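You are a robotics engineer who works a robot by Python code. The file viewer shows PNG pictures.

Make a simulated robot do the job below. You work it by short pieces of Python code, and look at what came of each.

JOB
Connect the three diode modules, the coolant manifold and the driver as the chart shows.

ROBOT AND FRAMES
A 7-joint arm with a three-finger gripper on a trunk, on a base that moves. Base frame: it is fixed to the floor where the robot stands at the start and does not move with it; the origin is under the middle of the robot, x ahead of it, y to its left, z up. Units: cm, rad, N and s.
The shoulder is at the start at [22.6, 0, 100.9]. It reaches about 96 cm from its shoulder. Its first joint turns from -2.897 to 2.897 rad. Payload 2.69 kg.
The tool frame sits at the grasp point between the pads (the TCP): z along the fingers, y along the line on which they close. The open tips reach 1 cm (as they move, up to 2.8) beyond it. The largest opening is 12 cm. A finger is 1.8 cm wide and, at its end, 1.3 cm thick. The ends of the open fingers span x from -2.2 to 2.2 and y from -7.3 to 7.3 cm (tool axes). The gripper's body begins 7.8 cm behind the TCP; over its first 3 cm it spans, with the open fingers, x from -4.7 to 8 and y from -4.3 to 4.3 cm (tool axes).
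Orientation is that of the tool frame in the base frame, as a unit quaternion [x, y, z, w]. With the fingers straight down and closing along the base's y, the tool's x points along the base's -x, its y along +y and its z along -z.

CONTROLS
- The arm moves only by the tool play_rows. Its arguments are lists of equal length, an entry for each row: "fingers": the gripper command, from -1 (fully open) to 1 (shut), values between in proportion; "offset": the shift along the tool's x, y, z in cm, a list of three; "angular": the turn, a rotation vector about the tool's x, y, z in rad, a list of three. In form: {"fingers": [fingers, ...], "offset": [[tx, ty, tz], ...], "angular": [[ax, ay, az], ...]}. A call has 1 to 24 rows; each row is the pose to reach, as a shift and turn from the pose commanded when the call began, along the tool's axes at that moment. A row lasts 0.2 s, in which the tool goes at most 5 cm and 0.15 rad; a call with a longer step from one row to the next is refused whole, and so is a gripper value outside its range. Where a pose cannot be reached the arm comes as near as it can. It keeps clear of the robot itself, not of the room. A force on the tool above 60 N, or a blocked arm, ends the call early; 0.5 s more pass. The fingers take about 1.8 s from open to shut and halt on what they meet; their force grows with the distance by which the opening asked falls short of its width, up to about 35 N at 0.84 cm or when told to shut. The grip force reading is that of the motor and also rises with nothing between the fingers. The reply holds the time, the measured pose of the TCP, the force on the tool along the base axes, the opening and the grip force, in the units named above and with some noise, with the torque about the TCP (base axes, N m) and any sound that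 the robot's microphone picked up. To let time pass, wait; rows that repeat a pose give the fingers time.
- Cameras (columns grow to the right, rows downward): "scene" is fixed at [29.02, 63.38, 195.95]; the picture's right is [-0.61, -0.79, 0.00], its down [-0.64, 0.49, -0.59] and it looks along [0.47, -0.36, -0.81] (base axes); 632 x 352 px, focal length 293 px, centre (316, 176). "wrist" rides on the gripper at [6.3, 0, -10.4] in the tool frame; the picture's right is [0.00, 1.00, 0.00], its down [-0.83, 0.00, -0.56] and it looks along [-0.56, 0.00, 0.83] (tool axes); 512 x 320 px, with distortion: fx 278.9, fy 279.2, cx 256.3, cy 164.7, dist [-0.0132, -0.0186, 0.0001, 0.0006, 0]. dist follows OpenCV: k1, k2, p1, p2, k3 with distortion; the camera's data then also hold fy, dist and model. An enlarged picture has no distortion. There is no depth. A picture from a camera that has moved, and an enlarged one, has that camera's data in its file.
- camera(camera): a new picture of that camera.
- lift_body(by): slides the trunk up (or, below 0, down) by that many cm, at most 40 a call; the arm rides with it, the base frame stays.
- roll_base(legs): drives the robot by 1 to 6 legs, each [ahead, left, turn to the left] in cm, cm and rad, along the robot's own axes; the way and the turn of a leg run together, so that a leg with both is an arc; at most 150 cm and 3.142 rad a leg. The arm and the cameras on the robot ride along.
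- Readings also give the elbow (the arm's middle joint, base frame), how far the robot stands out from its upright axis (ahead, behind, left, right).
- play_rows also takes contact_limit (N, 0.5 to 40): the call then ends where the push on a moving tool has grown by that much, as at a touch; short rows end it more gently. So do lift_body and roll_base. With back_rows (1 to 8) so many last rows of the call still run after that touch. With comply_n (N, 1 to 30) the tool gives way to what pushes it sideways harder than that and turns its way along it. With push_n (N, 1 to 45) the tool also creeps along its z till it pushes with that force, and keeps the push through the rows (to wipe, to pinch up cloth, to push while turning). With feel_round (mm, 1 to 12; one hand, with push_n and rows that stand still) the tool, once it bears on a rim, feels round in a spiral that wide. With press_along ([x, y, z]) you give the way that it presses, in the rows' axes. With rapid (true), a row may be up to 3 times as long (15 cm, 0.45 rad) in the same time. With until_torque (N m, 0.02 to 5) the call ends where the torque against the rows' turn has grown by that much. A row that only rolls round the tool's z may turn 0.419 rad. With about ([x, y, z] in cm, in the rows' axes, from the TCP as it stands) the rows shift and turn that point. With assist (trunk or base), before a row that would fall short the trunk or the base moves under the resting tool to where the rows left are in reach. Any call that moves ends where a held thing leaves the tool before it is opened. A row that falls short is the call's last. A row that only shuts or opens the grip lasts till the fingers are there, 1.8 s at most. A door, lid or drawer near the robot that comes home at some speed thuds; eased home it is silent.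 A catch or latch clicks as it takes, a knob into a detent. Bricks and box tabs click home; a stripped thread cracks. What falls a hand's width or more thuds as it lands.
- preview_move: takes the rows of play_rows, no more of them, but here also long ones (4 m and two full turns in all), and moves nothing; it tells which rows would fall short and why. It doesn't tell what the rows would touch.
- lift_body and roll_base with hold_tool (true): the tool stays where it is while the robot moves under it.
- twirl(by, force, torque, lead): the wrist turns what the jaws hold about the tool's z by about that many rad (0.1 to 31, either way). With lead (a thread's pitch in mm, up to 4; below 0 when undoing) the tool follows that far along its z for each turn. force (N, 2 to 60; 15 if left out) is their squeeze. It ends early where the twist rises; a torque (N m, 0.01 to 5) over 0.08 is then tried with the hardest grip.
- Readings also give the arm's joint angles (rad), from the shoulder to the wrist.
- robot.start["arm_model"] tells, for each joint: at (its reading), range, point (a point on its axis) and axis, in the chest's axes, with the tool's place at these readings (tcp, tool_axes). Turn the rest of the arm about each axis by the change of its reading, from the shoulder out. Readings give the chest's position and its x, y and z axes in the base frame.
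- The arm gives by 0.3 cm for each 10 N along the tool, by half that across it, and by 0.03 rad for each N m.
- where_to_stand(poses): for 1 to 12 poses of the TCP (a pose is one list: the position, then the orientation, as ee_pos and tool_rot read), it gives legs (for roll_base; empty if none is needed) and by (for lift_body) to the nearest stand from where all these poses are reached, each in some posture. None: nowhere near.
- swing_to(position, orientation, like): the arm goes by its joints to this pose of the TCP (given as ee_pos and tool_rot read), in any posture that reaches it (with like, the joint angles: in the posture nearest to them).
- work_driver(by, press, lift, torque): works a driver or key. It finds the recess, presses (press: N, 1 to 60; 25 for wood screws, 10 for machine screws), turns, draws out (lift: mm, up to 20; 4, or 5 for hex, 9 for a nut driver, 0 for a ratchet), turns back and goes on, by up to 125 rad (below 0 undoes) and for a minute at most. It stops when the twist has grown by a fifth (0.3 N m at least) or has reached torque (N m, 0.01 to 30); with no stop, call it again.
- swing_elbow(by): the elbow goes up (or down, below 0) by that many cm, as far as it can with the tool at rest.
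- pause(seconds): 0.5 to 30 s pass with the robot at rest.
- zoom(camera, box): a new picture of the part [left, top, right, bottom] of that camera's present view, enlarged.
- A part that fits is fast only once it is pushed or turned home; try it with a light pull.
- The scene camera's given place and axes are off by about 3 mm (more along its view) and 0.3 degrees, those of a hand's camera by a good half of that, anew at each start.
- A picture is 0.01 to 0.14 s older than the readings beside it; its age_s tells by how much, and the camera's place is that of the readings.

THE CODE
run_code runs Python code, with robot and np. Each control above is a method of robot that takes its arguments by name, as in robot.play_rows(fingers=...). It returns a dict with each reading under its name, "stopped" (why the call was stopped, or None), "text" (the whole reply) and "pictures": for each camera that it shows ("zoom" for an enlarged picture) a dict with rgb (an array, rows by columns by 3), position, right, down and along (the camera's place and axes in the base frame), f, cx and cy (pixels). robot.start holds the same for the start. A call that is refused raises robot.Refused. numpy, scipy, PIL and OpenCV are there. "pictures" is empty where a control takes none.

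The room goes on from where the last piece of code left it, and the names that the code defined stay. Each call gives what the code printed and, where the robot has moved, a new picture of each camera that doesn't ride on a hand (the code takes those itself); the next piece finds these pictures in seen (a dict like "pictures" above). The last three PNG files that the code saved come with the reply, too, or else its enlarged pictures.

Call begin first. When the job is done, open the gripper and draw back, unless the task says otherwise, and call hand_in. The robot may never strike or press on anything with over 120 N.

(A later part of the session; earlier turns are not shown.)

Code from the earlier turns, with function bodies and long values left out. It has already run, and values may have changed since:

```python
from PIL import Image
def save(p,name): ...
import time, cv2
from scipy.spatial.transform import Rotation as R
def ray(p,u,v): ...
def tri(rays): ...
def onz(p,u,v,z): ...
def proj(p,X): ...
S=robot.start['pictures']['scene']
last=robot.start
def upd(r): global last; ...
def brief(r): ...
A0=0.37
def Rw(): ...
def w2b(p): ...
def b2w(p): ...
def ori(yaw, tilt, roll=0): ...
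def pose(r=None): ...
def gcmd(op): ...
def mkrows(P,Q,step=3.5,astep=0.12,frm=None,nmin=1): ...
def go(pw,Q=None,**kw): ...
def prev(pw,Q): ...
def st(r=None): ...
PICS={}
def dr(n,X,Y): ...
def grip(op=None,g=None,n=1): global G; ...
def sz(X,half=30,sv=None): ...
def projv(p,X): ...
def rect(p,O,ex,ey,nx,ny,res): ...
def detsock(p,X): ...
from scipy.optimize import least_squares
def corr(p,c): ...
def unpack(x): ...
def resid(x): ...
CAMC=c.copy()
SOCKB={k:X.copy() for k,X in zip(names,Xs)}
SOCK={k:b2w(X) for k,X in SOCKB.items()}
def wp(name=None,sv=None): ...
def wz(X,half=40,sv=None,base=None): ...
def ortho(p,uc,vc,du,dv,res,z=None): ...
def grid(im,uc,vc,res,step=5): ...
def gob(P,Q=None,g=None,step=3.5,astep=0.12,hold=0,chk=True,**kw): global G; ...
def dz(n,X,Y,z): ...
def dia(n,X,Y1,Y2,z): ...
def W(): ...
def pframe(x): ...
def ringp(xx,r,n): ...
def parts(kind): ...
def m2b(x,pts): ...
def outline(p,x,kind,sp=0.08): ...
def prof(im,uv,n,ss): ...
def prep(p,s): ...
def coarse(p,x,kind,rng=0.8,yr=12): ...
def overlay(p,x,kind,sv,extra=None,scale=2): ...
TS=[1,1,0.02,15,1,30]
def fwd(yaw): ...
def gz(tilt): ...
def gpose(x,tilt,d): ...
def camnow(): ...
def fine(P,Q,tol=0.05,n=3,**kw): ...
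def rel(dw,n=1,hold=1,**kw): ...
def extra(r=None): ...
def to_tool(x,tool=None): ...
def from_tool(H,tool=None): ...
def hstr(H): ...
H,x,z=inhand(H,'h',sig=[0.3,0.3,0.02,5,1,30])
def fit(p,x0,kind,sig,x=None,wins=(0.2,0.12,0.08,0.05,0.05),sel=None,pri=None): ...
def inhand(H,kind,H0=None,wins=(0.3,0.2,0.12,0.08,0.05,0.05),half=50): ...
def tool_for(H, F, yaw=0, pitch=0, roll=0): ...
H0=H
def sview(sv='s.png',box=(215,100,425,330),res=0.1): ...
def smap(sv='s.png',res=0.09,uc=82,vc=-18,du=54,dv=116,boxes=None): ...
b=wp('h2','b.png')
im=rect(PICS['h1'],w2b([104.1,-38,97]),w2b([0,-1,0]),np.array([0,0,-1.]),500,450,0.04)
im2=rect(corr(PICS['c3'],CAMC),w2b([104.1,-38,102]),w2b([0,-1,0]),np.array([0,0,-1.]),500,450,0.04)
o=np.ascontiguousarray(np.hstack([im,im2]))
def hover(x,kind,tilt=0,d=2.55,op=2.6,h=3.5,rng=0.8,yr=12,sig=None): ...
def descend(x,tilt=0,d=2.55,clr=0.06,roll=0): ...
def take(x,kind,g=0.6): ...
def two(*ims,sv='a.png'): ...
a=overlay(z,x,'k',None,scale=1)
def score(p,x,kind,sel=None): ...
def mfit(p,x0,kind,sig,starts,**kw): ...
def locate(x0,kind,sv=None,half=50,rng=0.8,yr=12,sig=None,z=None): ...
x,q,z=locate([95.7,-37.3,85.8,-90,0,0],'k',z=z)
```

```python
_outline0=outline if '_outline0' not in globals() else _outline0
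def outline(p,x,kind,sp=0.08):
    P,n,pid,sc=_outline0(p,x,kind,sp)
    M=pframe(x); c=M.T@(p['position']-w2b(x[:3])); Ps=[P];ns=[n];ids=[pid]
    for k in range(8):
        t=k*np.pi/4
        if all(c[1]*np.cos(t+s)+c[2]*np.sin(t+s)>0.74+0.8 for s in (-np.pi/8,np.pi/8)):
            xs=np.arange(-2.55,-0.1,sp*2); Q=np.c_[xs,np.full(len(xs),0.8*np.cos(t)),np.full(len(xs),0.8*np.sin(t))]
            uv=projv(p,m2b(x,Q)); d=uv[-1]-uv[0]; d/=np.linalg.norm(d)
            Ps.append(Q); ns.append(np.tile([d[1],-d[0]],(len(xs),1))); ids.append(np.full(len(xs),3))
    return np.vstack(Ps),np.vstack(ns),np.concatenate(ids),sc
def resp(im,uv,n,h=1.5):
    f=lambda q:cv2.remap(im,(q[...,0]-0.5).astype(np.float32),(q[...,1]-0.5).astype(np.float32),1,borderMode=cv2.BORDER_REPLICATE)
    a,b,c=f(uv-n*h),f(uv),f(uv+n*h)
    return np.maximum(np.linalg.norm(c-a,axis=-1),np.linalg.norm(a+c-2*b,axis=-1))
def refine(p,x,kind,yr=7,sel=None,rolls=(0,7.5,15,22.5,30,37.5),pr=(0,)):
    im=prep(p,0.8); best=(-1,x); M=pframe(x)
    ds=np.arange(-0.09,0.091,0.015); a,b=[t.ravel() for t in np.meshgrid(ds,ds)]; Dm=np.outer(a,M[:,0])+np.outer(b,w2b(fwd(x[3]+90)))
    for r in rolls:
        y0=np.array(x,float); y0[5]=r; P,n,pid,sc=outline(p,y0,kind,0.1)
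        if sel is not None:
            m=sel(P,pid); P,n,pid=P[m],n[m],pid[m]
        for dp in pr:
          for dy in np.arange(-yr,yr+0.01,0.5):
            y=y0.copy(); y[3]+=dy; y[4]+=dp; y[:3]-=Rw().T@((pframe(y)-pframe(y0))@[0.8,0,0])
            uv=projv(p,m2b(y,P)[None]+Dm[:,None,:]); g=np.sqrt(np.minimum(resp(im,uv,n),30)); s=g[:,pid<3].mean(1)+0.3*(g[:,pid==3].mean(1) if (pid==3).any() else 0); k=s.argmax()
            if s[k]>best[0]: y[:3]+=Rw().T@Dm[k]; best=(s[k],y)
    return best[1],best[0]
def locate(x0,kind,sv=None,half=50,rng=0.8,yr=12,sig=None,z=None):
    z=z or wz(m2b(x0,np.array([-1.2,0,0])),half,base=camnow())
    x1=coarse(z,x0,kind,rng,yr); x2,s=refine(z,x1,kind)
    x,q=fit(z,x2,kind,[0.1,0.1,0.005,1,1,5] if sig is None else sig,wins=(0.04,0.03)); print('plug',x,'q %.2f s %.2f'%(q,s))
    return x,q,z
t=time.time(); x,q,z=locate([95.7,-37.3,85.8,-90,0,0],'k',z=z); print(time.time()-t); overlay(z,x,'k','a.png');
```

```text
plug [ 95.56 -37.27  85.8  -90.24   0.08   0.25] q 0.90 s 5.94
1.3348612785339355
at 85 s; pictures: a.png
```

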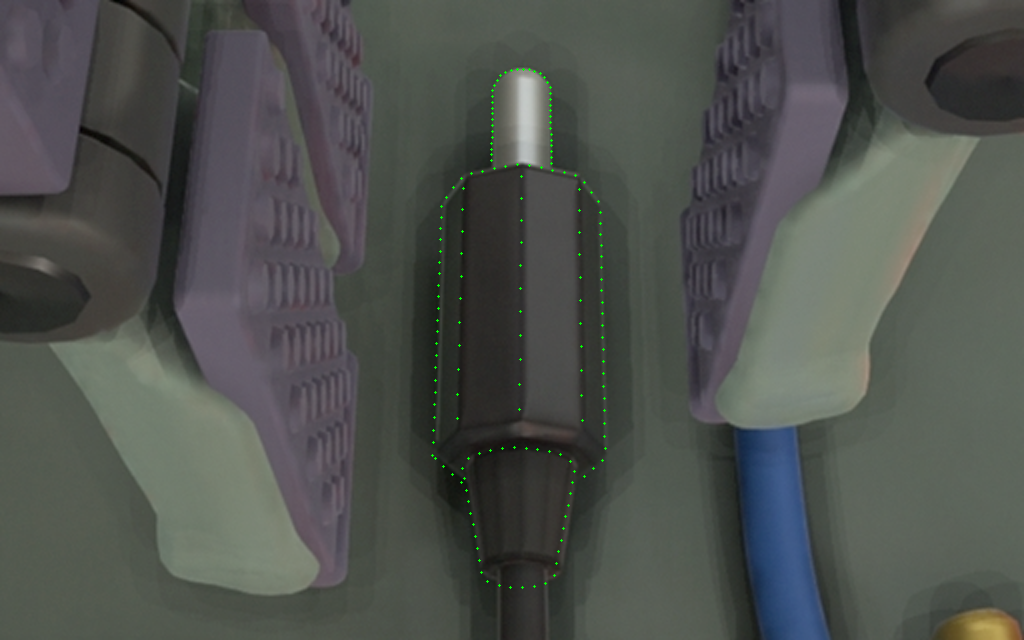

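```python
from scipy.optimize import minimize
SELH=lambda P,pid:P[:,0]>-3.6
def handfit(z,H,H0,kind,pr=6,yr=4,pc=0,piv=-1.9):
    p,q=z['tool']; pv=np.array([piv,0,0]); im=prep(z,0.8)
    c0=H[0]+H[1].apply(pv); c0[2]=(H0[0]+H0[1].apply(pv))[2]
    def mk(t): # dx,dy,pitch,yaw,roll
        Rr=H[1]; a=Rr.apply([1,0,0]); 
        Rn=R.from_rotvec([0,np.radians(t[2]),0])*R.from_rotvec([0,0,-np.radians(t[3])])*Rr*R.from_rotvec([np.radians(t[4]),0,0])
        return (c0+[t[0],t[1],0]-Rn.apply(pv),Rn)
    a,b=[t.ravel() for t in np.meshgrid(np.arange(-0.18,0.181,0.03),np.arange(-0.1,0.101,0.02))]; Dm=q.apply(np.c_[a,b,0*a]); best=(-1,None)
    def sc_(g,pid): return g[...,pid==0].mean(-1)*0.4+g[...,(pid==1)|(pid==2)].mean(-1)*0.6+0.3*(g[...,pid==3].mean(-1) if (pid==3).any() else 0)
    for r in (0,-11,11,22.5):
        for dp in np.arange(pc-pr,pc+pr+0.01,1.0):
            P,n,pid,sc=outline(z,from_tool(mk([0,0,dp,0,r]),z['tool']),kind,0.12); m=SELH(P,pid); P,n,pid=P[m],n[m],pid[m]
            for dy in np.arange(-yr,yr+0.01,1.0):
                y=from_tool(mk([0,0,dp,dy,r]),z['tool'])
                s=sc_(np.sqrt(np.minimum(resp(im,projv(z,m2b(y,P)[None]+Dm[:,None,:]),n),30)),pid)-1.0*np.abs(a); k=s.argmax()
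                if s[k]>best[0]: best=(s[k],[a[k],b[k],dp,dy,r])
    H2=mk(best[1]); x2=from_tool(H2,z['tool']); c1=H2[0]+H2[1].apply(pv)
    def pri(y): return (q.inv().apply(m2b(y,pv)-p)-c1)/[0.02,0.05,0.005]
    x,ql=fit(z,x2,kind,[1,1,1,1,1,5],wins=(0.04,0.03),pri=pri,sel=SELH)
    H2=to_tool(x,z['tool']); print('hand',hstr(H2),'q %.2f s %.2f'%(ql,best[0]),'shift',np.array(best[1]))
    return H2,x
def inhand(H,kind,H0=None,half=50,**kw):
    z=wz(m2b(from_tool(H),np.array([-0.5,0,0])),half,base=camnow())
    H2,x=handfit(z,H,H0 or H,kind,**kw); return H2,x,z
def take(x,kind,g=0.6):
    H=to_tool(x); H=(H[0]*[1,0,1]+[0,-0.05,0],H[1])
    grip(g,n=4); st()
    return inhand(H,kind,pr=1,yr=4)
descend(x)
H,x,z=take(x,'k'); H0=H; b=overlay(z,x,'k',None,scale=1)
rel([0,0,1.5],n=3); st()
H,x,z=inhand(H,'k',H0); two(b,overlay(z,x,'k',None,scale=1))
```

```text
STOP: stopped in row 6: the force on the tool changed by as much as was asked; the commanded pose now lies on the row's line, as far along as the tool got
t 88.4 w [ 95.56 -34.63  88.51] yaw -90.4 tilt -0.0 roll 0.0 Fw [-0.23  0.52  0.5 ] open 2.59 gf 0.1 q [ 0.83  1.75 -1.62  1.03 -1.4   1.62 -1.36] elb [ 60. -39. 110.]
clock: 88.4
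ee_pos: [101.62, 2.27, 88.51]
tool_rot: [0.568, 0.823, 0.0, 0.0]
contact_force: [-0.4, 0.4, 0.5]
wrist_torque: [-0.01, 0.06, -0.01]
opening: 2.59
gripper_force: 0.1
joint angles: [0.827, 1.745, -1.618, 1.03, -1.396, 1.621, -1.361]
elbow: [69.63, -14.38, 109.8]
joints allow a turn about the tool's z of: [4.363, -1.571]
trunk travel left (down, up): [-61.2, 0.1]
robot x, y, heading: [15.11, -9.89, 0.371]
stands out: [89.4, 30.6, 30.6, 30.6]
chest position: [26.82, -5.42, 103.38]
chest axes: [[0.9324, 0.3615, 0.0001], [-0.3615, 0.9324, 0.0], [-0.0001, 0.0, 1.0]]
stopped in row 6: the force on the tool changed by as much as was asked; the commanded pose now lies on the row's line, as far along as the tool got
Traceback (most recent call last):
  File "code31", line 31, in <module>
    descend(x)
    ~~~~~~~^^^
  File "code28", line 9, in descend
    go(P+[0,0,0.5],Q,step=0.3,contact_limit=4)
    ~~^^^^^^^^^^^^^^^^^^^^^^^^^^^^^^^^^^^^^^^^
  File "code5", line 33, in go
    def go(pw,Q=None,**kw): return gob(w2b(pw),Q,**kw)
                                   ~~~^^^^^^^^^^^^^^^^
  File "code16", line 16, in gob
    st(); print(r['text']); raise RuntimeError('move short by %.2f cm %.1f deg'%(e,ea))
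                            ^^^^^^^^^^^^^^^^^^^^^^^^^^^^^^^^^^^^^^^^^^^^^^^^^^^^^^^^^^^
RuntimeError: move short by 0.27 cm 0.2 deg
at 88 s; pictures: scene
```

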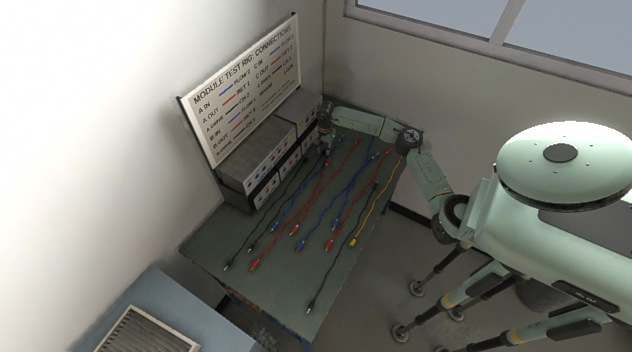

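```python
wp(None,'a.png'); sz(pose()[0],16,'b.png');
```

```text
at 88 s; pictures: a.png, b.png
```

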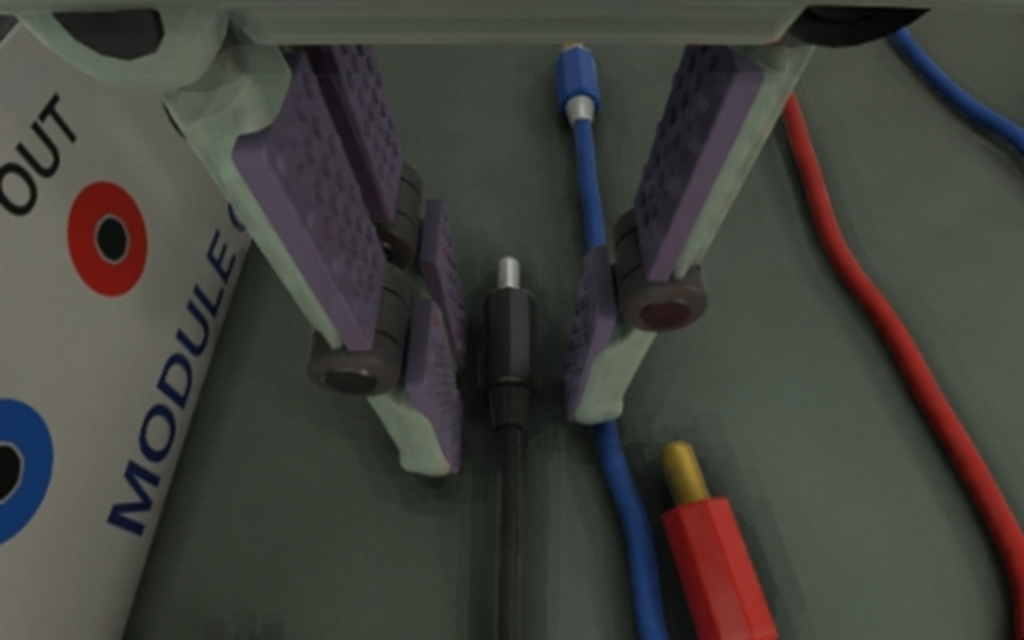

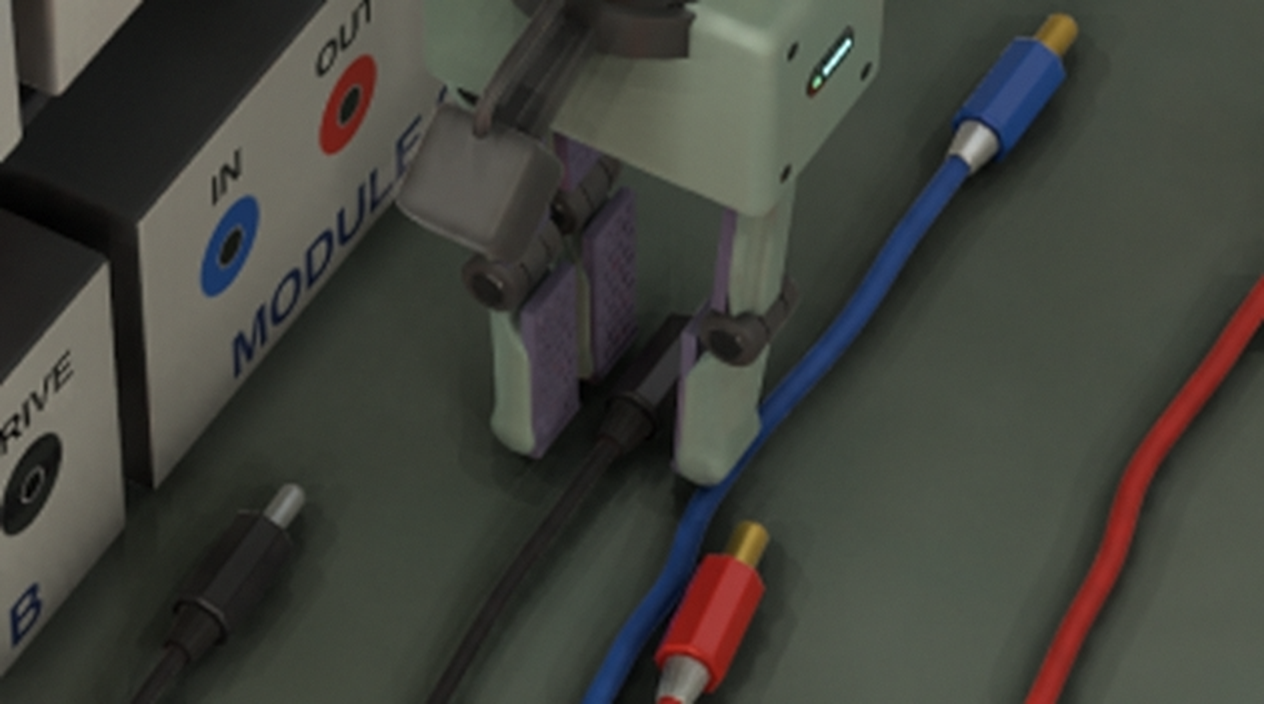

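```python
def descend(x,tilt=0,d=2.55,clr=0.06,roll=0,side=0,pre=True):
    P=gpose(x,tilt,d); Q=ori(x[3],tilt,roll); s=side*fwd(x[3]+90)
    if pre: fine(P+s+[0,0,2.0],Q,tol=0.1,n=2)
    go(P+s+[0,0,0.35],Q,step=0.3,contact_limit=4)
    go(P+s+[0,0,clr],Q,step=0.2,hold=2,chk=False)
    if side or W()[2]-P[2]>clr+0.08: go(P+[0,0,clr],Q,step=0.2,hold=2,chk=False)
    st(); return P
xk=x.copy()
rel([0,0,0.3]); grip(2.25,n=3)
go(gpose(x,0,2.55)+[0.22,0,1.0],ori(x[3],0),hold=1); st()
descend(x,side=0.22,pre=False)
H,x,z=take(x,'k'); H0=H; b=overlay(z,x,'k',None,scale=1)
rel([0,0,1.5],n=3); st()
H,x,z=inhand(H,'k',H0); two(b,overlay(z,x,'k',None,scale=1))
```

```text
t 90.2 w [ 95.72 -34.73  88.86] yaw -90.0 tilt -0.0 roll 0.0 Fw [-0.38 -0.71  0.  ] open 2.2 gf 0.0 q [ 0.82  1.75 -1.62  1.01 -1.4   1.63 -1.38] elb [ 60. -38. 110.]
t 93.1 w [ 95.56 -34.79  87.91] yaw -90.4 tilt -0.0 roll 0.0 Fw [ 0.19 -0.61  0.7 ] open 2.2 gf 0.1 q [ 0.83  1.74 -1.62  1.03 -1.4   1.61 -1.36] elb [ 60. -39. 109.]
t 94.7 w [ 95.56 -34.79  87.91] yaw -90.4 tilt -0.0 roll 0.0 Fw [-0.08 -1.04 -0.3 ] open 1.61 gf 27.7 q [ 0.83  1.74 -1.62  1.03 -1.4   1.61 -1.36] elb [ 60. -39. 109.]
hand F_tool [-2.42  0.01  2.12] pitch 0.3 yaw -0.1 tip [-3.92  0.01  2.13] q 0.90 s 6.15 shift [0.06 0.06 0.   0.   0.  ]
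t 95.7 w [ 95.63 -34.81  89.28] yaw -90.4 tilt -0.0 roll 0.0 Fw [-0.25  0.74  0.4 ] open 1.61 gf 28.5 q [ 0.82  1.76 -1.61  1.02 -1.39  1.63 -1.37] elb [ 60. -38. 110.]
hand F_tool [-2.55 -0.07  2.06] pitch -1.4 yaw -0.5 tip [-4.05 -0.09  2.03] q 0.72 s 5.10 shift [-0.12 -0.08 -1.    0.   11.  ]
at 96 s; pictures: scene, a.png
```

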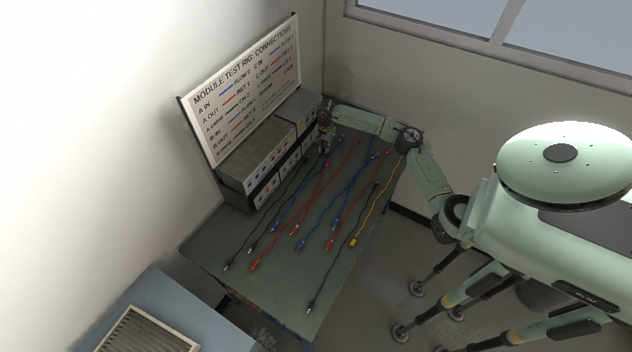

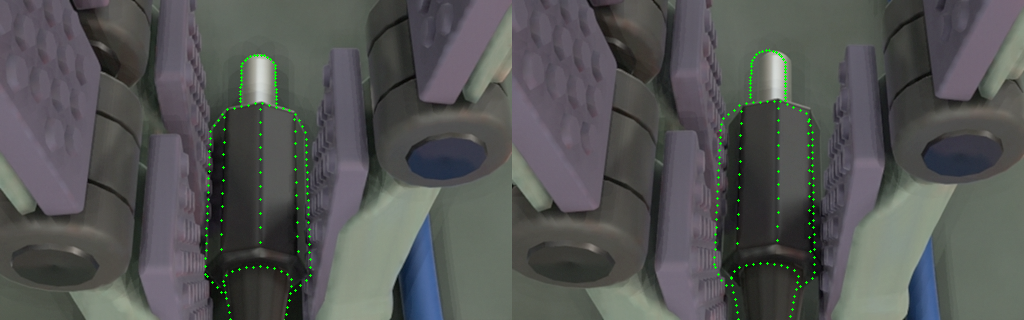

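```python
def camrel(p):
    tp,tq=p['tool']; M=np.c_[p['right'],p['down'],p['along']]
    return tq.inv().apply(np.array(p['position'])-tp), tq.inv()*R.from_matrix(M)
L=[camrel(corr(PICS[n],CAMC)) for n in PICS if n[0] in 'sc']+[camrel(PICS[n]) for n in PICS if n[0] in 'tzh']+[camrel(z)]
Rm=R.concatenate([l[1] for l in L]).mean()
for l in L: print(l[0],np.degrees((Rm.inv()*l[1]).as_rotvec()))
for i in range(3):
    r=robot.camera(camera='wrist'); print(r['text'],r['taken'] if not isinstance(r['taken'],dict) else '',r['pictures']['wrist']['position'],r['pictures']['wrist']['along'].tolist())
```

```text
[  6.43  -0.06 -10.21] [-0.02 -0.08  0.13]
[  6.53  -0.04 -10.16] [ 0.03  0.09 -0.05]
[  6.4   -0.06 -10.23] [ 0.01 -0.03 -0.01]
[  6.35   0.12 -10.19] [ 0.   -0.04  0.04]
[  6.49  -0.08 -10.29] [ 0.01  0.08 -0.15]
[  6.34  -0.21 -10.25] [0.07 0.04 0.03]
[  6.36   0.08 -10.24] [-0.19  0.07 -0.01]
[  6.34  -0.18 -10.19] [ 0.01 -0.03  0.11]
[  6.42   0.01 -10.32] [-0.14 -0.03 -0.02]
[  6.37  -0.13 -10.24] [0.07 0.07 0.08]
[  6.29  -0.04 -10.16] [ 0.05 -0.09  0.08]
[  6.2    0.   -10.47] [ 0.08 -0.11  0.02]
[  6.14   0.13 -10.22] [ 0.   -0.16  0.  ]
[  6.34  -0.   -10.08] [-0.04  0.02  0.15]
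[  6.28  -0.05 -10.16] [-0.   -0.03 -0.18]
[  6.39  -0.19 -10.28] [-0.06  0.1  -0.19]
[  6.29  -0.13 -10.24] [ 0.04  0.19 -0.13]
[  6.2    0.07 -10.12] [ 0.17 -0.08  0.01]
[  6.2    0.07 -10.12] [ 0.17 -0.08  0.01]
[  6.24   0.04 -10.2 ] [-0.12  0.   -0.09]
[  6.24   0.04 -10.2 ] [-0.12  0.   -0.09]
[  6.33  -0.04 -10.33] [-0.07  0.02  0.12]
[  6.13  -0.17 -10.26] [0.06 0.09 0.07]
[  6.27  -0.15 -10.37] [-0.02 -0.01  0.07]
taken  [99.33  7.95 99.81] [0.1991, -0.5188, -0.8314]
taken  [99.33  7.95 99.81] [0.1991, -0.5188, -0.8314]
taken  [99.33  7.95 99.81] [0.1991, -0.5188, -0.8314]
at 96 s; pictures: none, as the robot has not moved
```

```python
CRP=np.mean([l[0] for l in L],0); CRR=Rm; print(CRP)
CUR=None
def upd(r):
    global last,CUR
    if 'ee_pos' in r: last=r; CUR=None
    return r
def pose(r=None):
    if r is None and CUR is not None: return CUR
    r=r or last
    return np.array(r['ee_pos'],float),R.from_quat(r['tool_rot'])
def settool(p):
    global CUR
    q=R.from_matrix(np.c_[p['right'],p['down'],p['along']])*CRR.inv()
    CUR=(np.array(p['position'])-q.apply(CRP),q); p['tool']=CUR; return p
def wp(name=None,sv=None):
    p=settool(corr(robot.camera(camera='wrist')['pictures']['wrist'],CAMC))
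    if name: PICS[name]=p
    if sv: Image.fromarray(np.clip(255*(p['rgb'][::-1,::-1]/255.)**0.8,0,255).astype(np.uint8)).resize((1024,640),Image.LANCZOS).save(sv)
    return p
def wz(X,half=40,sv=None,base=None):
    base=base or camnow()
    c=proj(base,X); hx=half*1.6
    c=np.array([np.clip(c[0],hx,512-hx),np.clip(c[1],half,320-half)])
    z=settool(corr(robot.zoom(camera='wrist',box=[float(c[0]-hx),float(c[1]-half),float(c[0]+hx),float(c[1]+half)])['pictures']['zoom'],CAMC))
    if sv: Image.fromarray(np.clip(255*(z['rgb'][::-1,::-1]/255.)**0.8,0,255).astype(np.uint8)).resize((1024,640),Image.LANCZOS).save(sv)
    return z
def inhand(H,kind,H0=None,half=50,**kw):
    z=wz(m2b(from_tool(H),np.array([-1.0,0,0])),half)
    H2,x=handfit(z,H,H0 or H,kind,**kw); return H2,x,z
H=(np.array([-2.48,0,2.05]),H0[1]); H0=H
H,x,z=inhand(H,'k',H0); a=overlay(z,x,'k',None,scale=1); H0=H; print(b2w(pose()[0]))
go([95,-36,90.5],ori(-45,4),step=1.0,astep=0.06); st()
H,x,z=inhand(H,'k',H0); two(a,overlay(z,x,'k',None,scale=1))
```

```text
[  6.31  -0.04 -10.23]
hand F_tool [-2.45 -0.07  2.11] pitch 2.2 yaw -0.3 tip [-3.94 -0.08  2.17] q 0.82 s 5.73 shift [ 0.03 -0.08  3.    0.    0.  ]
[ 95.52 -34.85  89.42]
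t 98.8 w [ 95.07 -35.85  90.37] yaw -45.0 tilt 4.2 roll -0.3 Fw [ 0.22  0.56 -0.5 ] open 1.61 gf 27.8 q [ 0.88  1.77 -1.59  1.11 -1.45  1.61 -2.12] elb [ 58. -40. 110.]
hand F_tool [-2.43 -0.07  2.1 ] pitch 1.8 yaw -1.1 tip [-3.93 -0.1   2.15] q 0.88 s 6.50 shift [ 0.    0.02  0.   -1.    0.  ]
at 99 s; pictures: scene, a.png
```

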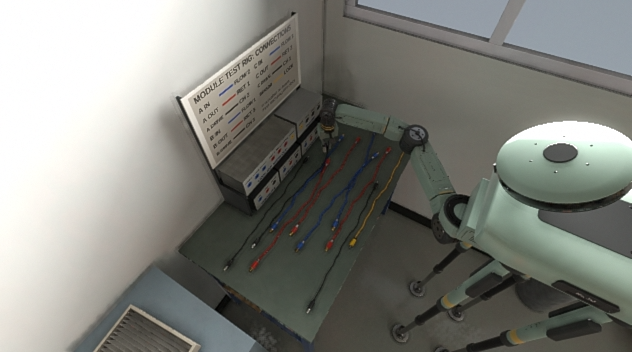

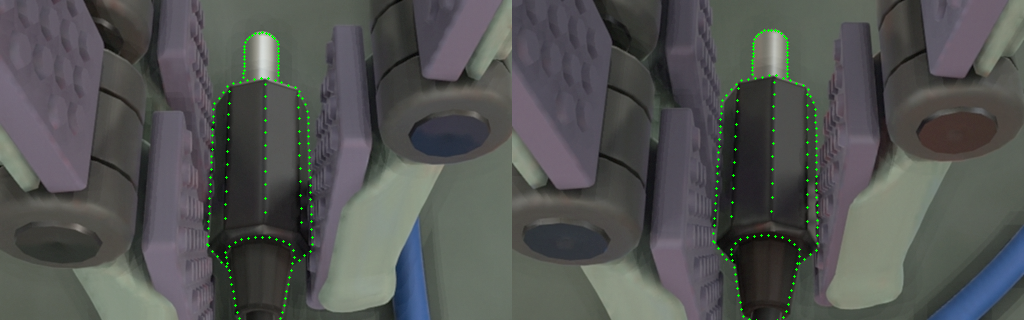

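```python
def tip_to(H,T,Q):
    return np.array(T)-b2w(Q.apply(H[0]+H[1].apply([1.5,0,0])))
Q13=ori(0,13)
go([96,-40,94],ori(-10,13),step=1.2,astep=0.07)
go(tip_to(H,[102.5,-41,98.4],Q13),Q13,step=1.2,hold=1); st()
H,x,z=inhand(H,'k',H0)
go(tip_to(H,[105.1,-41,98.4],Q13),Q13,step=0.4,contact_limit=4); st()
wp(None,'a.png'); sz(pose()[0]+[0,0,3],20,'b.png');
```

```text
t 102.8 w [ 97.47 -40.76  98.37] yaw -2.8 tilt 12.8 roll -0.1 Fw [ 0.41 -0.05 -0.2 ] open 1.61 gf 28.1 q [ 0.9   1.75 -1.33  0.97 -1.59  1.65 -3.  ] elb [ 58. -40. 111.]
clock: 102.8
ee_pos: [105.61, -2.76, 98.37]
tool_rot: [-0.159, 0.981, 0.017, 0.11]
contact_force: [0.4, 0.1, -0.2]
wrist_torque: [0.03, -0.01, -0.01]
opening: 1.61
gripper_force: 28.1
joint angles: [0.897, 1.745, -1.332, 0.97, -1.592, 1.646, -3.005]
elbow: [68.49, -16.51, 111.15]
out of reach, approached as far as the arm can: row 5 (row 5: joint 7 at its end (1 is at the shoulder); short by 0.5 cm and 0.017 rad)
joints allow a turn about the tool's z of: [5.934, 0.0]
trunk travel left (down, up): [-61.2, 0.1]
robot x, y, heading: [15.11, -9.89, 0.371]
stands out: [89.9, 30.6, 30.6, 32.6]
chest position: [26.93, -5.41, 103.67]
chest axes: [[0.9324, 0.3614, 0.0002], [-0.3614, 0.9324, -0.0001], [-0.0002, 0.0, 1.0]]
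Traceback (most recent call last):
  File "code36", line 5, in <module>
    go(tip_to(H,[102.5,-41,98.4],Q13),Q13,step=1.2,hold=1); st()
    ~~^^^^^^^^^^^^^^^^^^^^^^^^^^^^^^^^^^^^^^^^^^^^^^^^^^^^
  File "code5", line 33, in go
    def go(pw,Q=None,**kw): return gob(w2b(pw),Q,**kw)
                                   ~~~^^^^^^^^^^^^^^^^
  File "code16", line 16, in gob
    st(); print(r['text']); raise RuntimeError('move short by %.2f cm %.1f deg'%(e,ea))
                            ^^^^^^^^^^^^^^^^^^^^^^^^^^^^^^^^^^^^^^^^^^^^^^^^^^^^^^^^^^^
RuntimeError: move short by 1.45 cm 2.8 deg
at 103 s; pictures: scene
```

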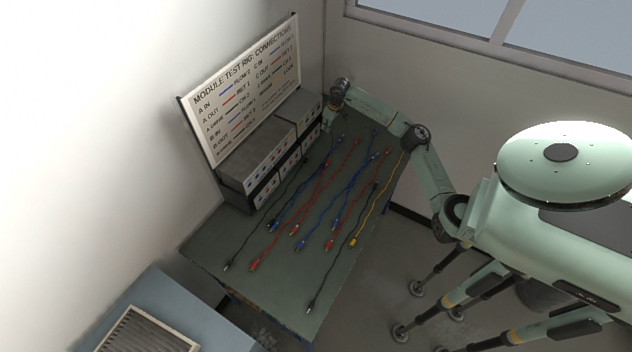

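```python
for uv in [(392,209),(466,243)]: print(b2w(onz(S,*uv,0)))
def basew(): 
    b=last['robot x, y, heading']; return b2w([b[0],b[1],0])[:2],b[2]-A0
print(basew())
r=upd(robot.roll_base(legs=[[7,-11,0]],hold_tool=True)); st(); extra(); print(basew(),r['stands out'])
```

```text
[ 58.22 -77.84   0.  ]
[  2.57 -79.08   0.  ]
(array([ 10.51, -14.68]), 0.0010000000000000009)
t 106.0 w [ 97.6  -40.77  98.24] yaw -2.8 tilt 12.8 roll -0.1 Fw [0.3  1.06 0.1 ] open 1.61 gf 27.7 q [ 1.04  1.73 -1.28  1.51 -1.55  1.68 -2.6 ] elb [ 61. -55. 110.]
(array([ 17.49, -25.89]), -0.0040000000000000036) [83.0, 30.6, 30.6, 35.3]
at 106 s; pictures: scene
```

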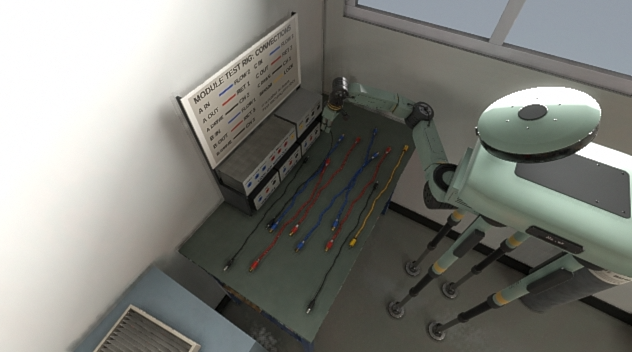

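```python
go(tip_to(H,[102.5,-41,98.4],Q13),Q13,step=1.2,hold=1); st()
b=wp()
for k in ('COUT','CIN','CH3','CH1','CDRV'):
    d=detsock(b,SOCKB[k]); print(k,None if d is None else b2w(d[3])-SOCK[k])
H,x,z=inhand(H,'k',H0)
go(tip_to(H,[105.1,-41,98.4],Q13),Q13,step=0.4,contact_limit=4); st()
wp(None,'a.png'); sz(pose()[0]+[0,0,3],20,'b.png');
```

```text
t 107.0 w [ 98.06 -40.93  99.63] yaw -0.0 tilt 12.8 roll -0.2 Fw [ 0.41 -0.05 -0.6 ] open 1.61 gf 28.1 q [ 1.02  1.74 -1.26  1.47 -1.53  1.7  -2.67] elb [ 61. -54. 111.]
COUT None
CIN [-0.    0.06 -0.14]
CH3 None
CH1 None
CDRV None
hand F_tool [-2.43 -0.09  2.09] pitch 1.5 yaw -1.2 tip [-3.93 -0.12  2.13] q 0.89 s 6.53 shift [0. 0. 0. 0. 0.]
t 108.9 w [100.83 -41.    99.71] yaw 0.2 tilt 13.1 roll 0.2 Fw [0.12 1.13 0.5 ] open 1.61 gf 28.2 q [ 0.95  1.75 -1.28  1.35 -1.55  1.68 -2.72] elb [ 63. -52. 111.]
at 109 s; pictures: scene, a.png, b.png
```

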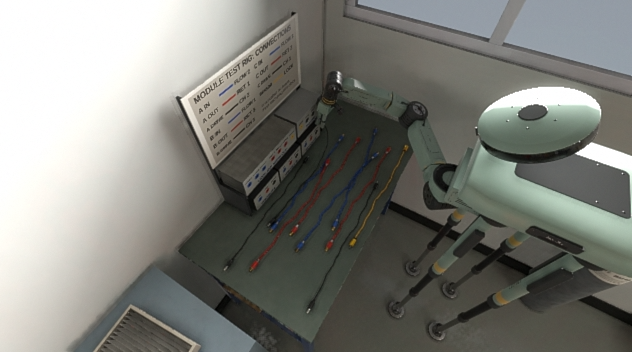

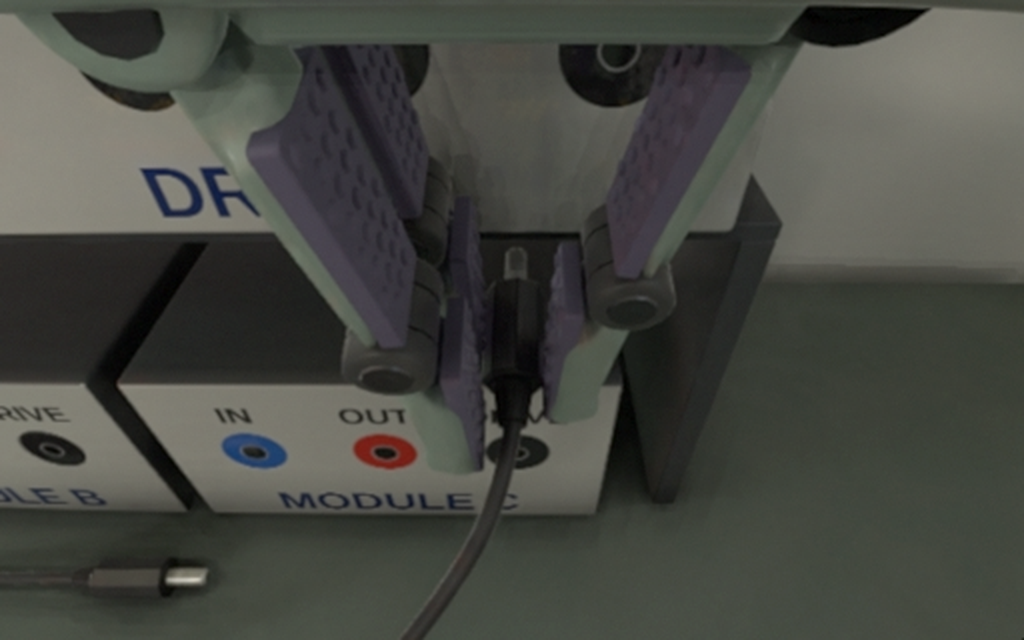

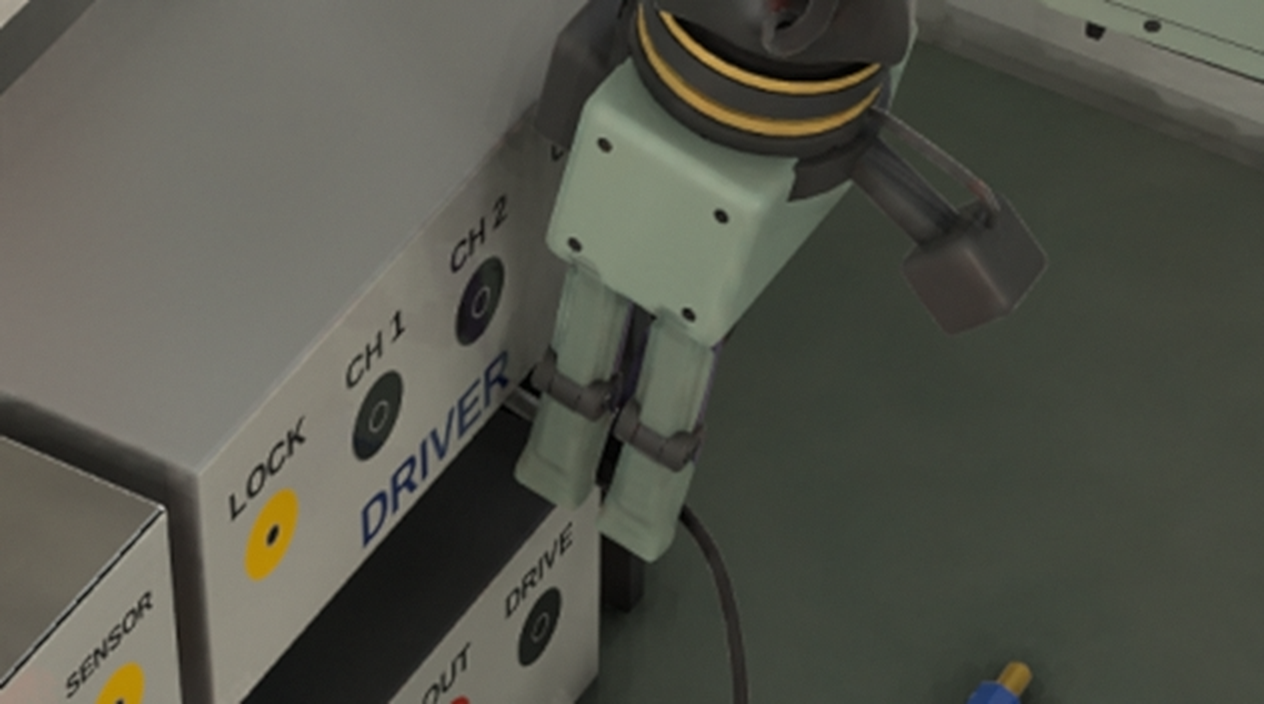

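```python
def mf(r=None):
    r=r or last
    return b2w(r.get('mean force',r['contact_force']))
ims=[]
for i in range(5):
    rel([0,0,0.3],n=2,hold=3); f=mf()
    H,x,z=inhand(H,'k',H0,pr=4,pc=1); print(i,'tcp',W(),'F',f,'tip',b2w(m2b(x,np.array([1.5,0,0]))),'pitch',x[4])
    ims.append(overlay(z,x,'k',None,scale=1)[:,130:380])
    if f[2]<-8 or x[4]>-4: break
two(*ims)
```

```text
hand F_tool [-2.45 -0.09  2.13] pitch 2.7 yaw -1.1 tip [-3.95 -0.12  2.2 ] q 0.92 s 6.44 shift [0. 0. 1. 0. 0.]
0 tcp [100.85 -40.92  99.96] F [-0.03 -0.06 -0.07] tip [105.19 -41.04  98.71] pitch -10.461070647684538
hand F_tool [-2.44 -0.1   2.23] pitch 5.7 yaw -1.1 tip [-3.93 -0.12  2.38] q 0.93 s 6.29 shift [ 0.   -0.02  3.    0.    0.  ]
1 tcp [100.93 -40.87 100.2 ] F [-0.07 -0.15 -1.5 ] tip [105.3  -40.99  98.77] pitch -7.316810277422917
hand F_tool [-2.43 -0.1   2.33] pitch 8.8 yaw -1.2 tip [-3.91 -0.13  2.56] q 0.88 s 6.24 shift [0. 0. 3. 0. 0.]
2 tcp [100.86 -40.89 100.4 ] F [-1.52  0.63 -4.06] tip [105.24 -41.02  98.77] pitch -3.9791927148841553
at 112 s; pictures: scene, a.png
```

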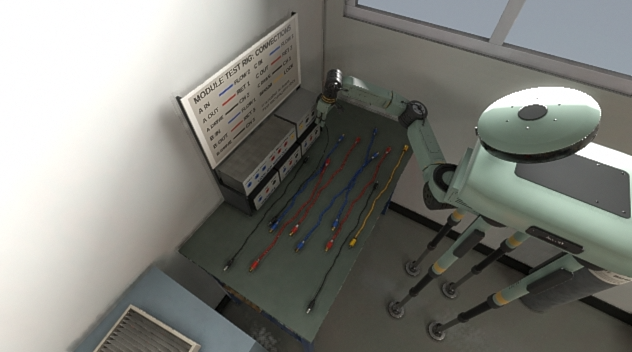

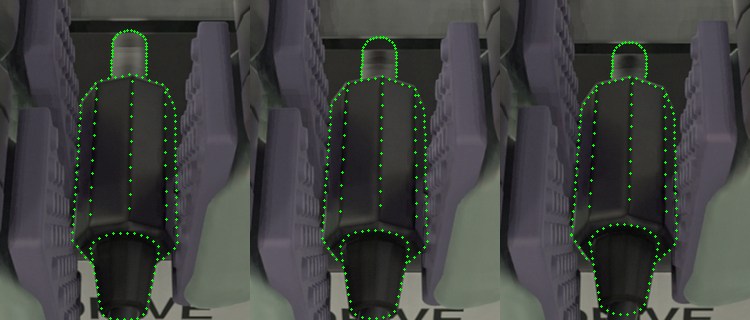

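```python
rel([0,0,0.33],n=2,hold=3); f=mf()
H,x,z=inhand(H,'k',H0,pr=4,pc=3); print('tcp',W(),'F',f,'tip',b2w(m2b(x,np.array([1.5,0,0]))),'pitch',x[4]); a=overlay(z,x,'k',None,scale=1)
rel([0,0,-0.4],n=2); rel([-2.5,0,-0.3],n=3)
H,x,z=inhand(H,'k',H0,pr=3); print('tcp',W(),'pitch',x[4]); two(a,overlay(z,x,'k',None,scale=1)); st()
```

```text
hand F_tool [-2.38 -0.1   2.53] pitch 15.1 yaw -1.2 tip [-3.83 -0.13  2.92] q 0.95 s 6.24 shift [0.03 0.   6.   0.   0.  ]
tcp [100.84 -41.   100.76] F [-1.13 -0.07 -4.3 ] tip [105.22 -41.13  98.76] pitch 2.212877850866588
hand F_tool [-2.41 -0.1   2.42] pitch 11.5 yaw -1.4 tip [-3.88 -0.14  2.72] q 0.98 s 6.37 shift [ 0.  0. -3.  0.  0.]
tcp [ 98.39 -40.75 100.24] pitch -1.7254348090077962
t 115.4 w [ 98.33 -40.81 100.26] yaw 0.0 tilt 13.1 roll 0.2 Fw [0.02 0.32 0.2 ] open 1.61 gf 28.2 q [ 1.02  1.75 -1.26  1.46 -1.52  1.69 -2.67] elb [ 61. -54. 111.]
at 115 s; pictures: scene, a.png
```

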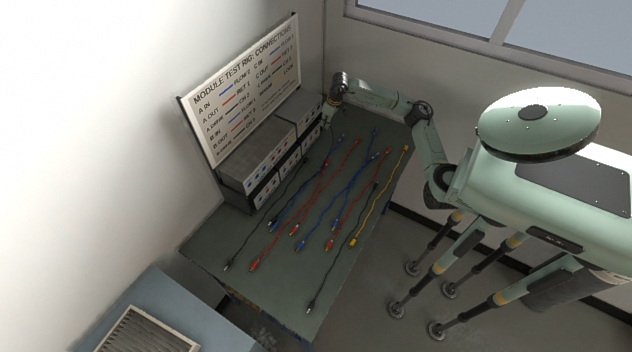

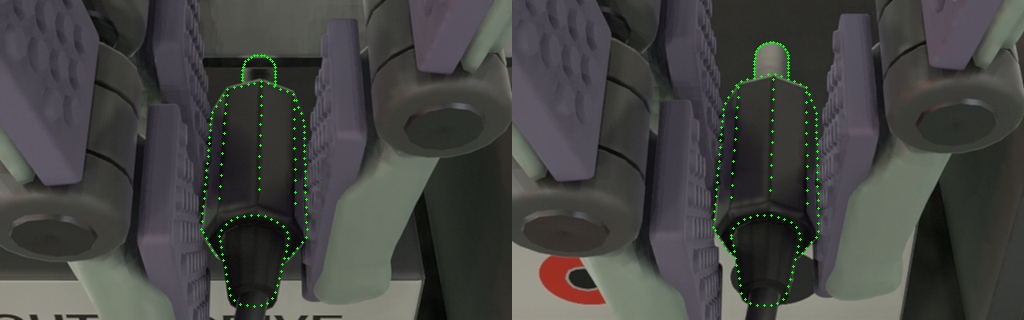

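```python
HOLE={'h':0.47,'k':0.38,'y':0.27}
def sockfit(z,name,kind,rng=0.5):
    X=SOCKB[name]; ex=w2b([0,1,0]); ey=np.array([0,0,1.]); im=prep(z,0.8)
    th=np.linspace(0,2*np.pi,90,endpoint=False); C=np.outer(np.cos(th),ex)+np.outer(np.sin(th),ey)
    c=X.copy(); 
    for rg,stp in ((rng,0.025),(0.04,0.008)):
        ds=np.arange(-rg,rg+1e-6,stp); a,b=[t.ravel() for t in np.meshgrid(ds,ds)]; D=np.outer(a,ex)+np.outer(b,ey); s=0
        for r,w in ((1.19,1),(HOLE[kind],0.7)):
            uv0=projv(z,c+C*r); t=np.roll(uv0,-1,0)-np.roll(uv0,1,0); n=np.c_[t[:,1],-t[:,0]]; n/=np.linalg.norm(n,axis=1)[:,None]
            s=s+w*np.sqrt(np.minimum(resp(im,projv(z,(c+C*r)[None]+D[:,None]),n,2.0),50)).mean(1)
        c=c+D[s.argmax()]
    return b2w(c),float(s.max()),np.r_[c+C[::3]*1.19,c+C[::5]*HOLE[kind]]
def tipw(x): return b2w(m2b(x,np.array([1.5,0,0])))
def look(name,kind,H,H0,**kw):
    z=wz(m2b(from_tool(H),np.array([0.3,0,0])),60)
    H,x=handfit(z,H,H0,kind,**kw); s,sq,pts=sockfit(z,name,kind)
    print('sock',s,'d',s-SOCK[name],'sq %.1f'%sq,'tip',tipw(x),'err',tipw(x)-s,'yaw %.1f pitch %.1f'%(x[3],x[4]))
    return H,x,s,overlay(z,x,kind,None,extra=pts,scale=1),z
def qins(H,tilt):
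    Q=ori(0,tilt); aw=b2w(Q.apply(H[1].apply([1,0,0]))); return R.from_euler('z',-np.arctan2(aw[1],aw[0]))*Q
Qi=qins(H,12.5)
go(tip_to(H,SOCK['CDRV']+[-1.8,0,0],Qi),Qi,step=1.2,hold=2); st()
H,x,s,a,z=look('CDRV','k',H,H0,pr=2,yr=2)
Image.fromarray(a).resize((1024,640),Image.LANCZOS).save('a.png')
```

```text
t 117.5 w [ 97.83 -41.24  91.72] yaw 1.4 tilt 12.7 roll -0.2 Fw [ 0.37 -0.14  0.4 ] open 1.61 gf 27.9 q [ 1.07  1.64 -1.36  1.57 -1.61  1.59 -2.67] elb [ 61. -56. 107.]
hand F_tool [-2.38 -0.1   2.4 ] pitch 10.9 yaw -1.4 tip [-3.85 -0.13  2.68] q 0.89 s 6.09 shift [ 0.03  0.   -1.    0.    0.  ]
sock [104.12 -41.17  89.69] d [ 0.   -0.04 -0.18] sq 12.0 tip [102.17 -41.3   89.84] err [-1.95 -0.13  0.15] yaw 0.1 pitch -1.8
at 118 s; pictures: scene, a.png
```

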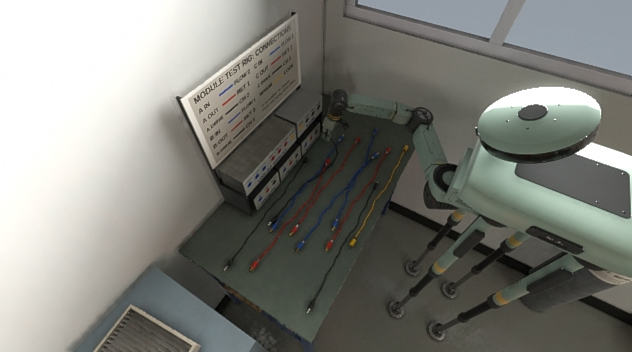

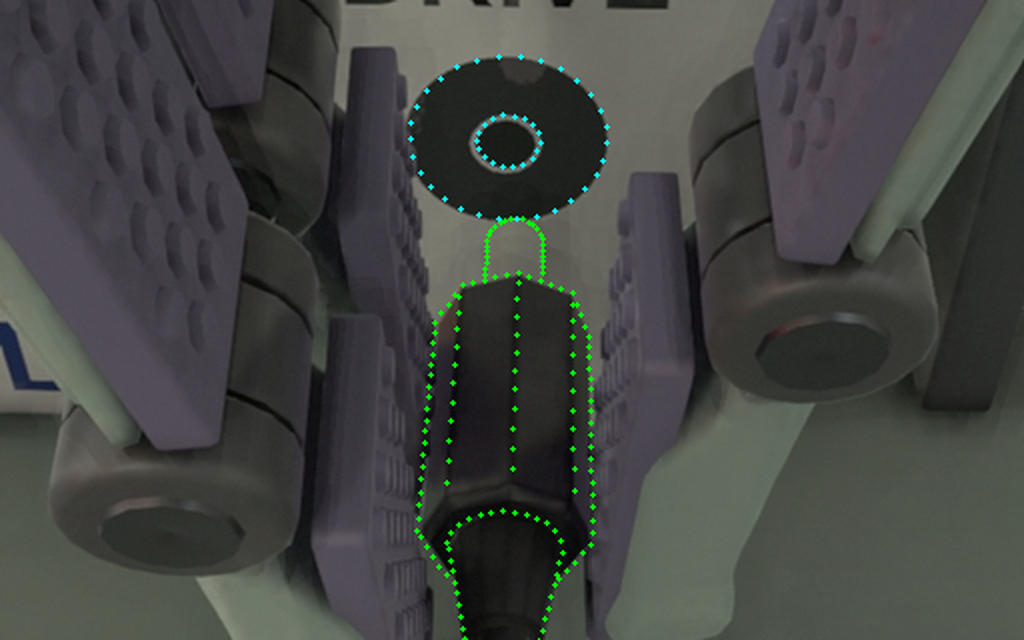

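```python
e=tipw(x)-s
rel(np.array([-0.55,0,0])-e,n=3,hold=2)
H,x,s,a,z=look('CDRV','k',H,H0,pr=2,yr=1); st()
Image.fromarray(a).resize((1024,640),Image.LANCZOS).save('a.png')
```

```text
hand F_tool [-2.38 -0.1   2.41] pitch 11.0 yaw -1.4 tip [-3.85 -0.14  2.69] q 0.87 s 6.62 shift [ 0.   -0.02  1.    0.    0.  ]
sock [104.12 -41.17  89.62] d [ 0.   -0.04 -0.25] sq 11.6 tip [103.47 -41.26  89.61] err [-0.65 -0.09 -0.01] yaw 0.1 pitch -1.7
t 118.6 w [ 99.28 -41.21  91.5 ] yaw 1.4 tilt 12.6 roll -0.2 Fw [0.83 0.21 0.6 ] open 1.61 gf 27.9 q [ 1.03  1.64 -1.36  1.51 -1.61  1.58 -2.69] elb [ 61. -55. 107.]
at 119 s; pictures: scene, a.png
```

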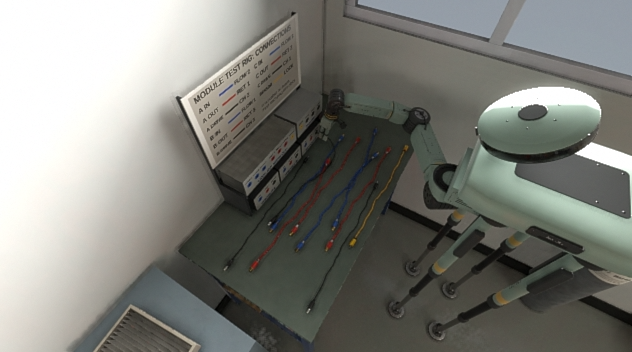

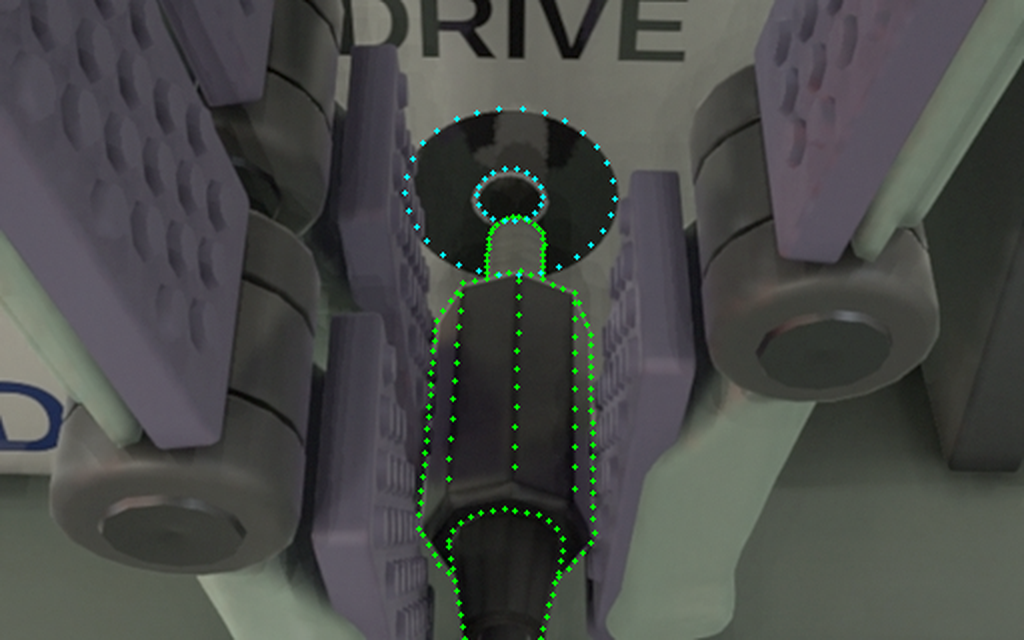

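```python
KIND={k:('y' if k in('SENSOR','LOCK') else 'k' if ('DRV' in k or k.startswith('CH')) else 'h') for k in SOCK}
DONE={}
def ringfit(z,name,rng=0.45):
    X=SOCKB[name]; ex=w2b([0,1,0]); ey=np.array([0,0,1.]); im=z.setdefault('_im',prep(z,0.6))
    th=np.linspace(0,2*np.pi,72,endpoint=False); C=np.outer(np.cos(th),ex)+np.outer(np.sin(th),ey); c=X.copy(); r=1.19
    uv0=projv(z,c+C*r); t=np.roll(uv0,-1,0)-np.roll(uv0,1,0); n=np.c_[t[:,1],-t[:,0]]; n/=np.linalg.norm(n,axis=1)[:,None]
    if ((uv0<2)|(uv0>[510,318])).any(1).mean()>0.4: return None
    ds=np.arange(-rng,rng+1e-6,0.03); a,b=[t.ravel() for t in np.meshgrid(ds,ds)]; D=np.outer(a,ex)+np.outer(b,ey)
    uv=projv(z,(c+C*r)[None]+D[:,None]); s=np.sqrt(np.minimum(resp(im,uv,n,1.0),50)).mean(1); c=c+D[s.argmax()]
    uv=projv(z,c+C*r); ss=np.arange(-3,3.01,0.125); pr=prof(im,uv,n,ss); g=np.linalg.norm(pr[:,12:]-pr[:,:-12],axis=2); s=ss[6:-6]
    k=g.argmax(1); w=np.maximum(g-0.6*g.max(1)[:,None],0); se=(w*s).sum(1)/(w.sum(1)+1e-9)
    ok=(g.max(1)>14)&(np.abs(se)<1.2)
    if ok.mean()<0.6: return None
    return C[ok],(uv+n*se[:,None])[ok],n[ok]
def pnp(ps,names=None,verbose=True):
    data=[]
    for p in ps:
        for k in names or SOCKB:
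            v=SOCKB[k]-p['position']
            if v@p['along']<4 or v@p['along']/np.linalg.norm(v)<0.68: continue
            d=ringfit(p,k)
            if d is not None: data.append((p,k,d))
    def f(t):
        out=[]
        for i,(p,k,(C,uv,n)) in enumerate(data):
            e=((projv(p,SOCKB[k]-t[:3]+C*(1.19+t[3+i]))-uv)*n).sum(1)*279/p['f']/0.25
            out.append(np.sign(e)*np.sqrt(np.log1p(e*e))*0.5)
        return np.r_[np.concatenate(out) if out else [],t[:3]/[0.25,0.25,0.1],t[3:]/0.015]
    s=least_squares(f,np.zeros(3+len(data))); sd=np.sqrt(np.diag(np.linalg.inv(s.jac.T@s.jac)))[:3]
    if verbose: print('pnp',[k for p,k,d in data],'cam shift',b2w(s.x[:3]),'sd',sd,'rms %.2f'%np.sqrt(np.mean(s.fun**2)))
    return s.x[:3]
b=wp(None,'a.png'); t=pnp([b,z]); t=pnp([b])
```

```text
pnp ['CIN', 'CDRV', 'CDRV'] cam shift [0.15 0.06 0.18] sd [0.01 0.01 0.01] rms 0.33
pnp ['CIN', 'CDRV'] cam shift [0.14 0.06 0.18] sd [0.01 0.01 0.01] rms 0.35
at 119 s; pictures: a.png
```

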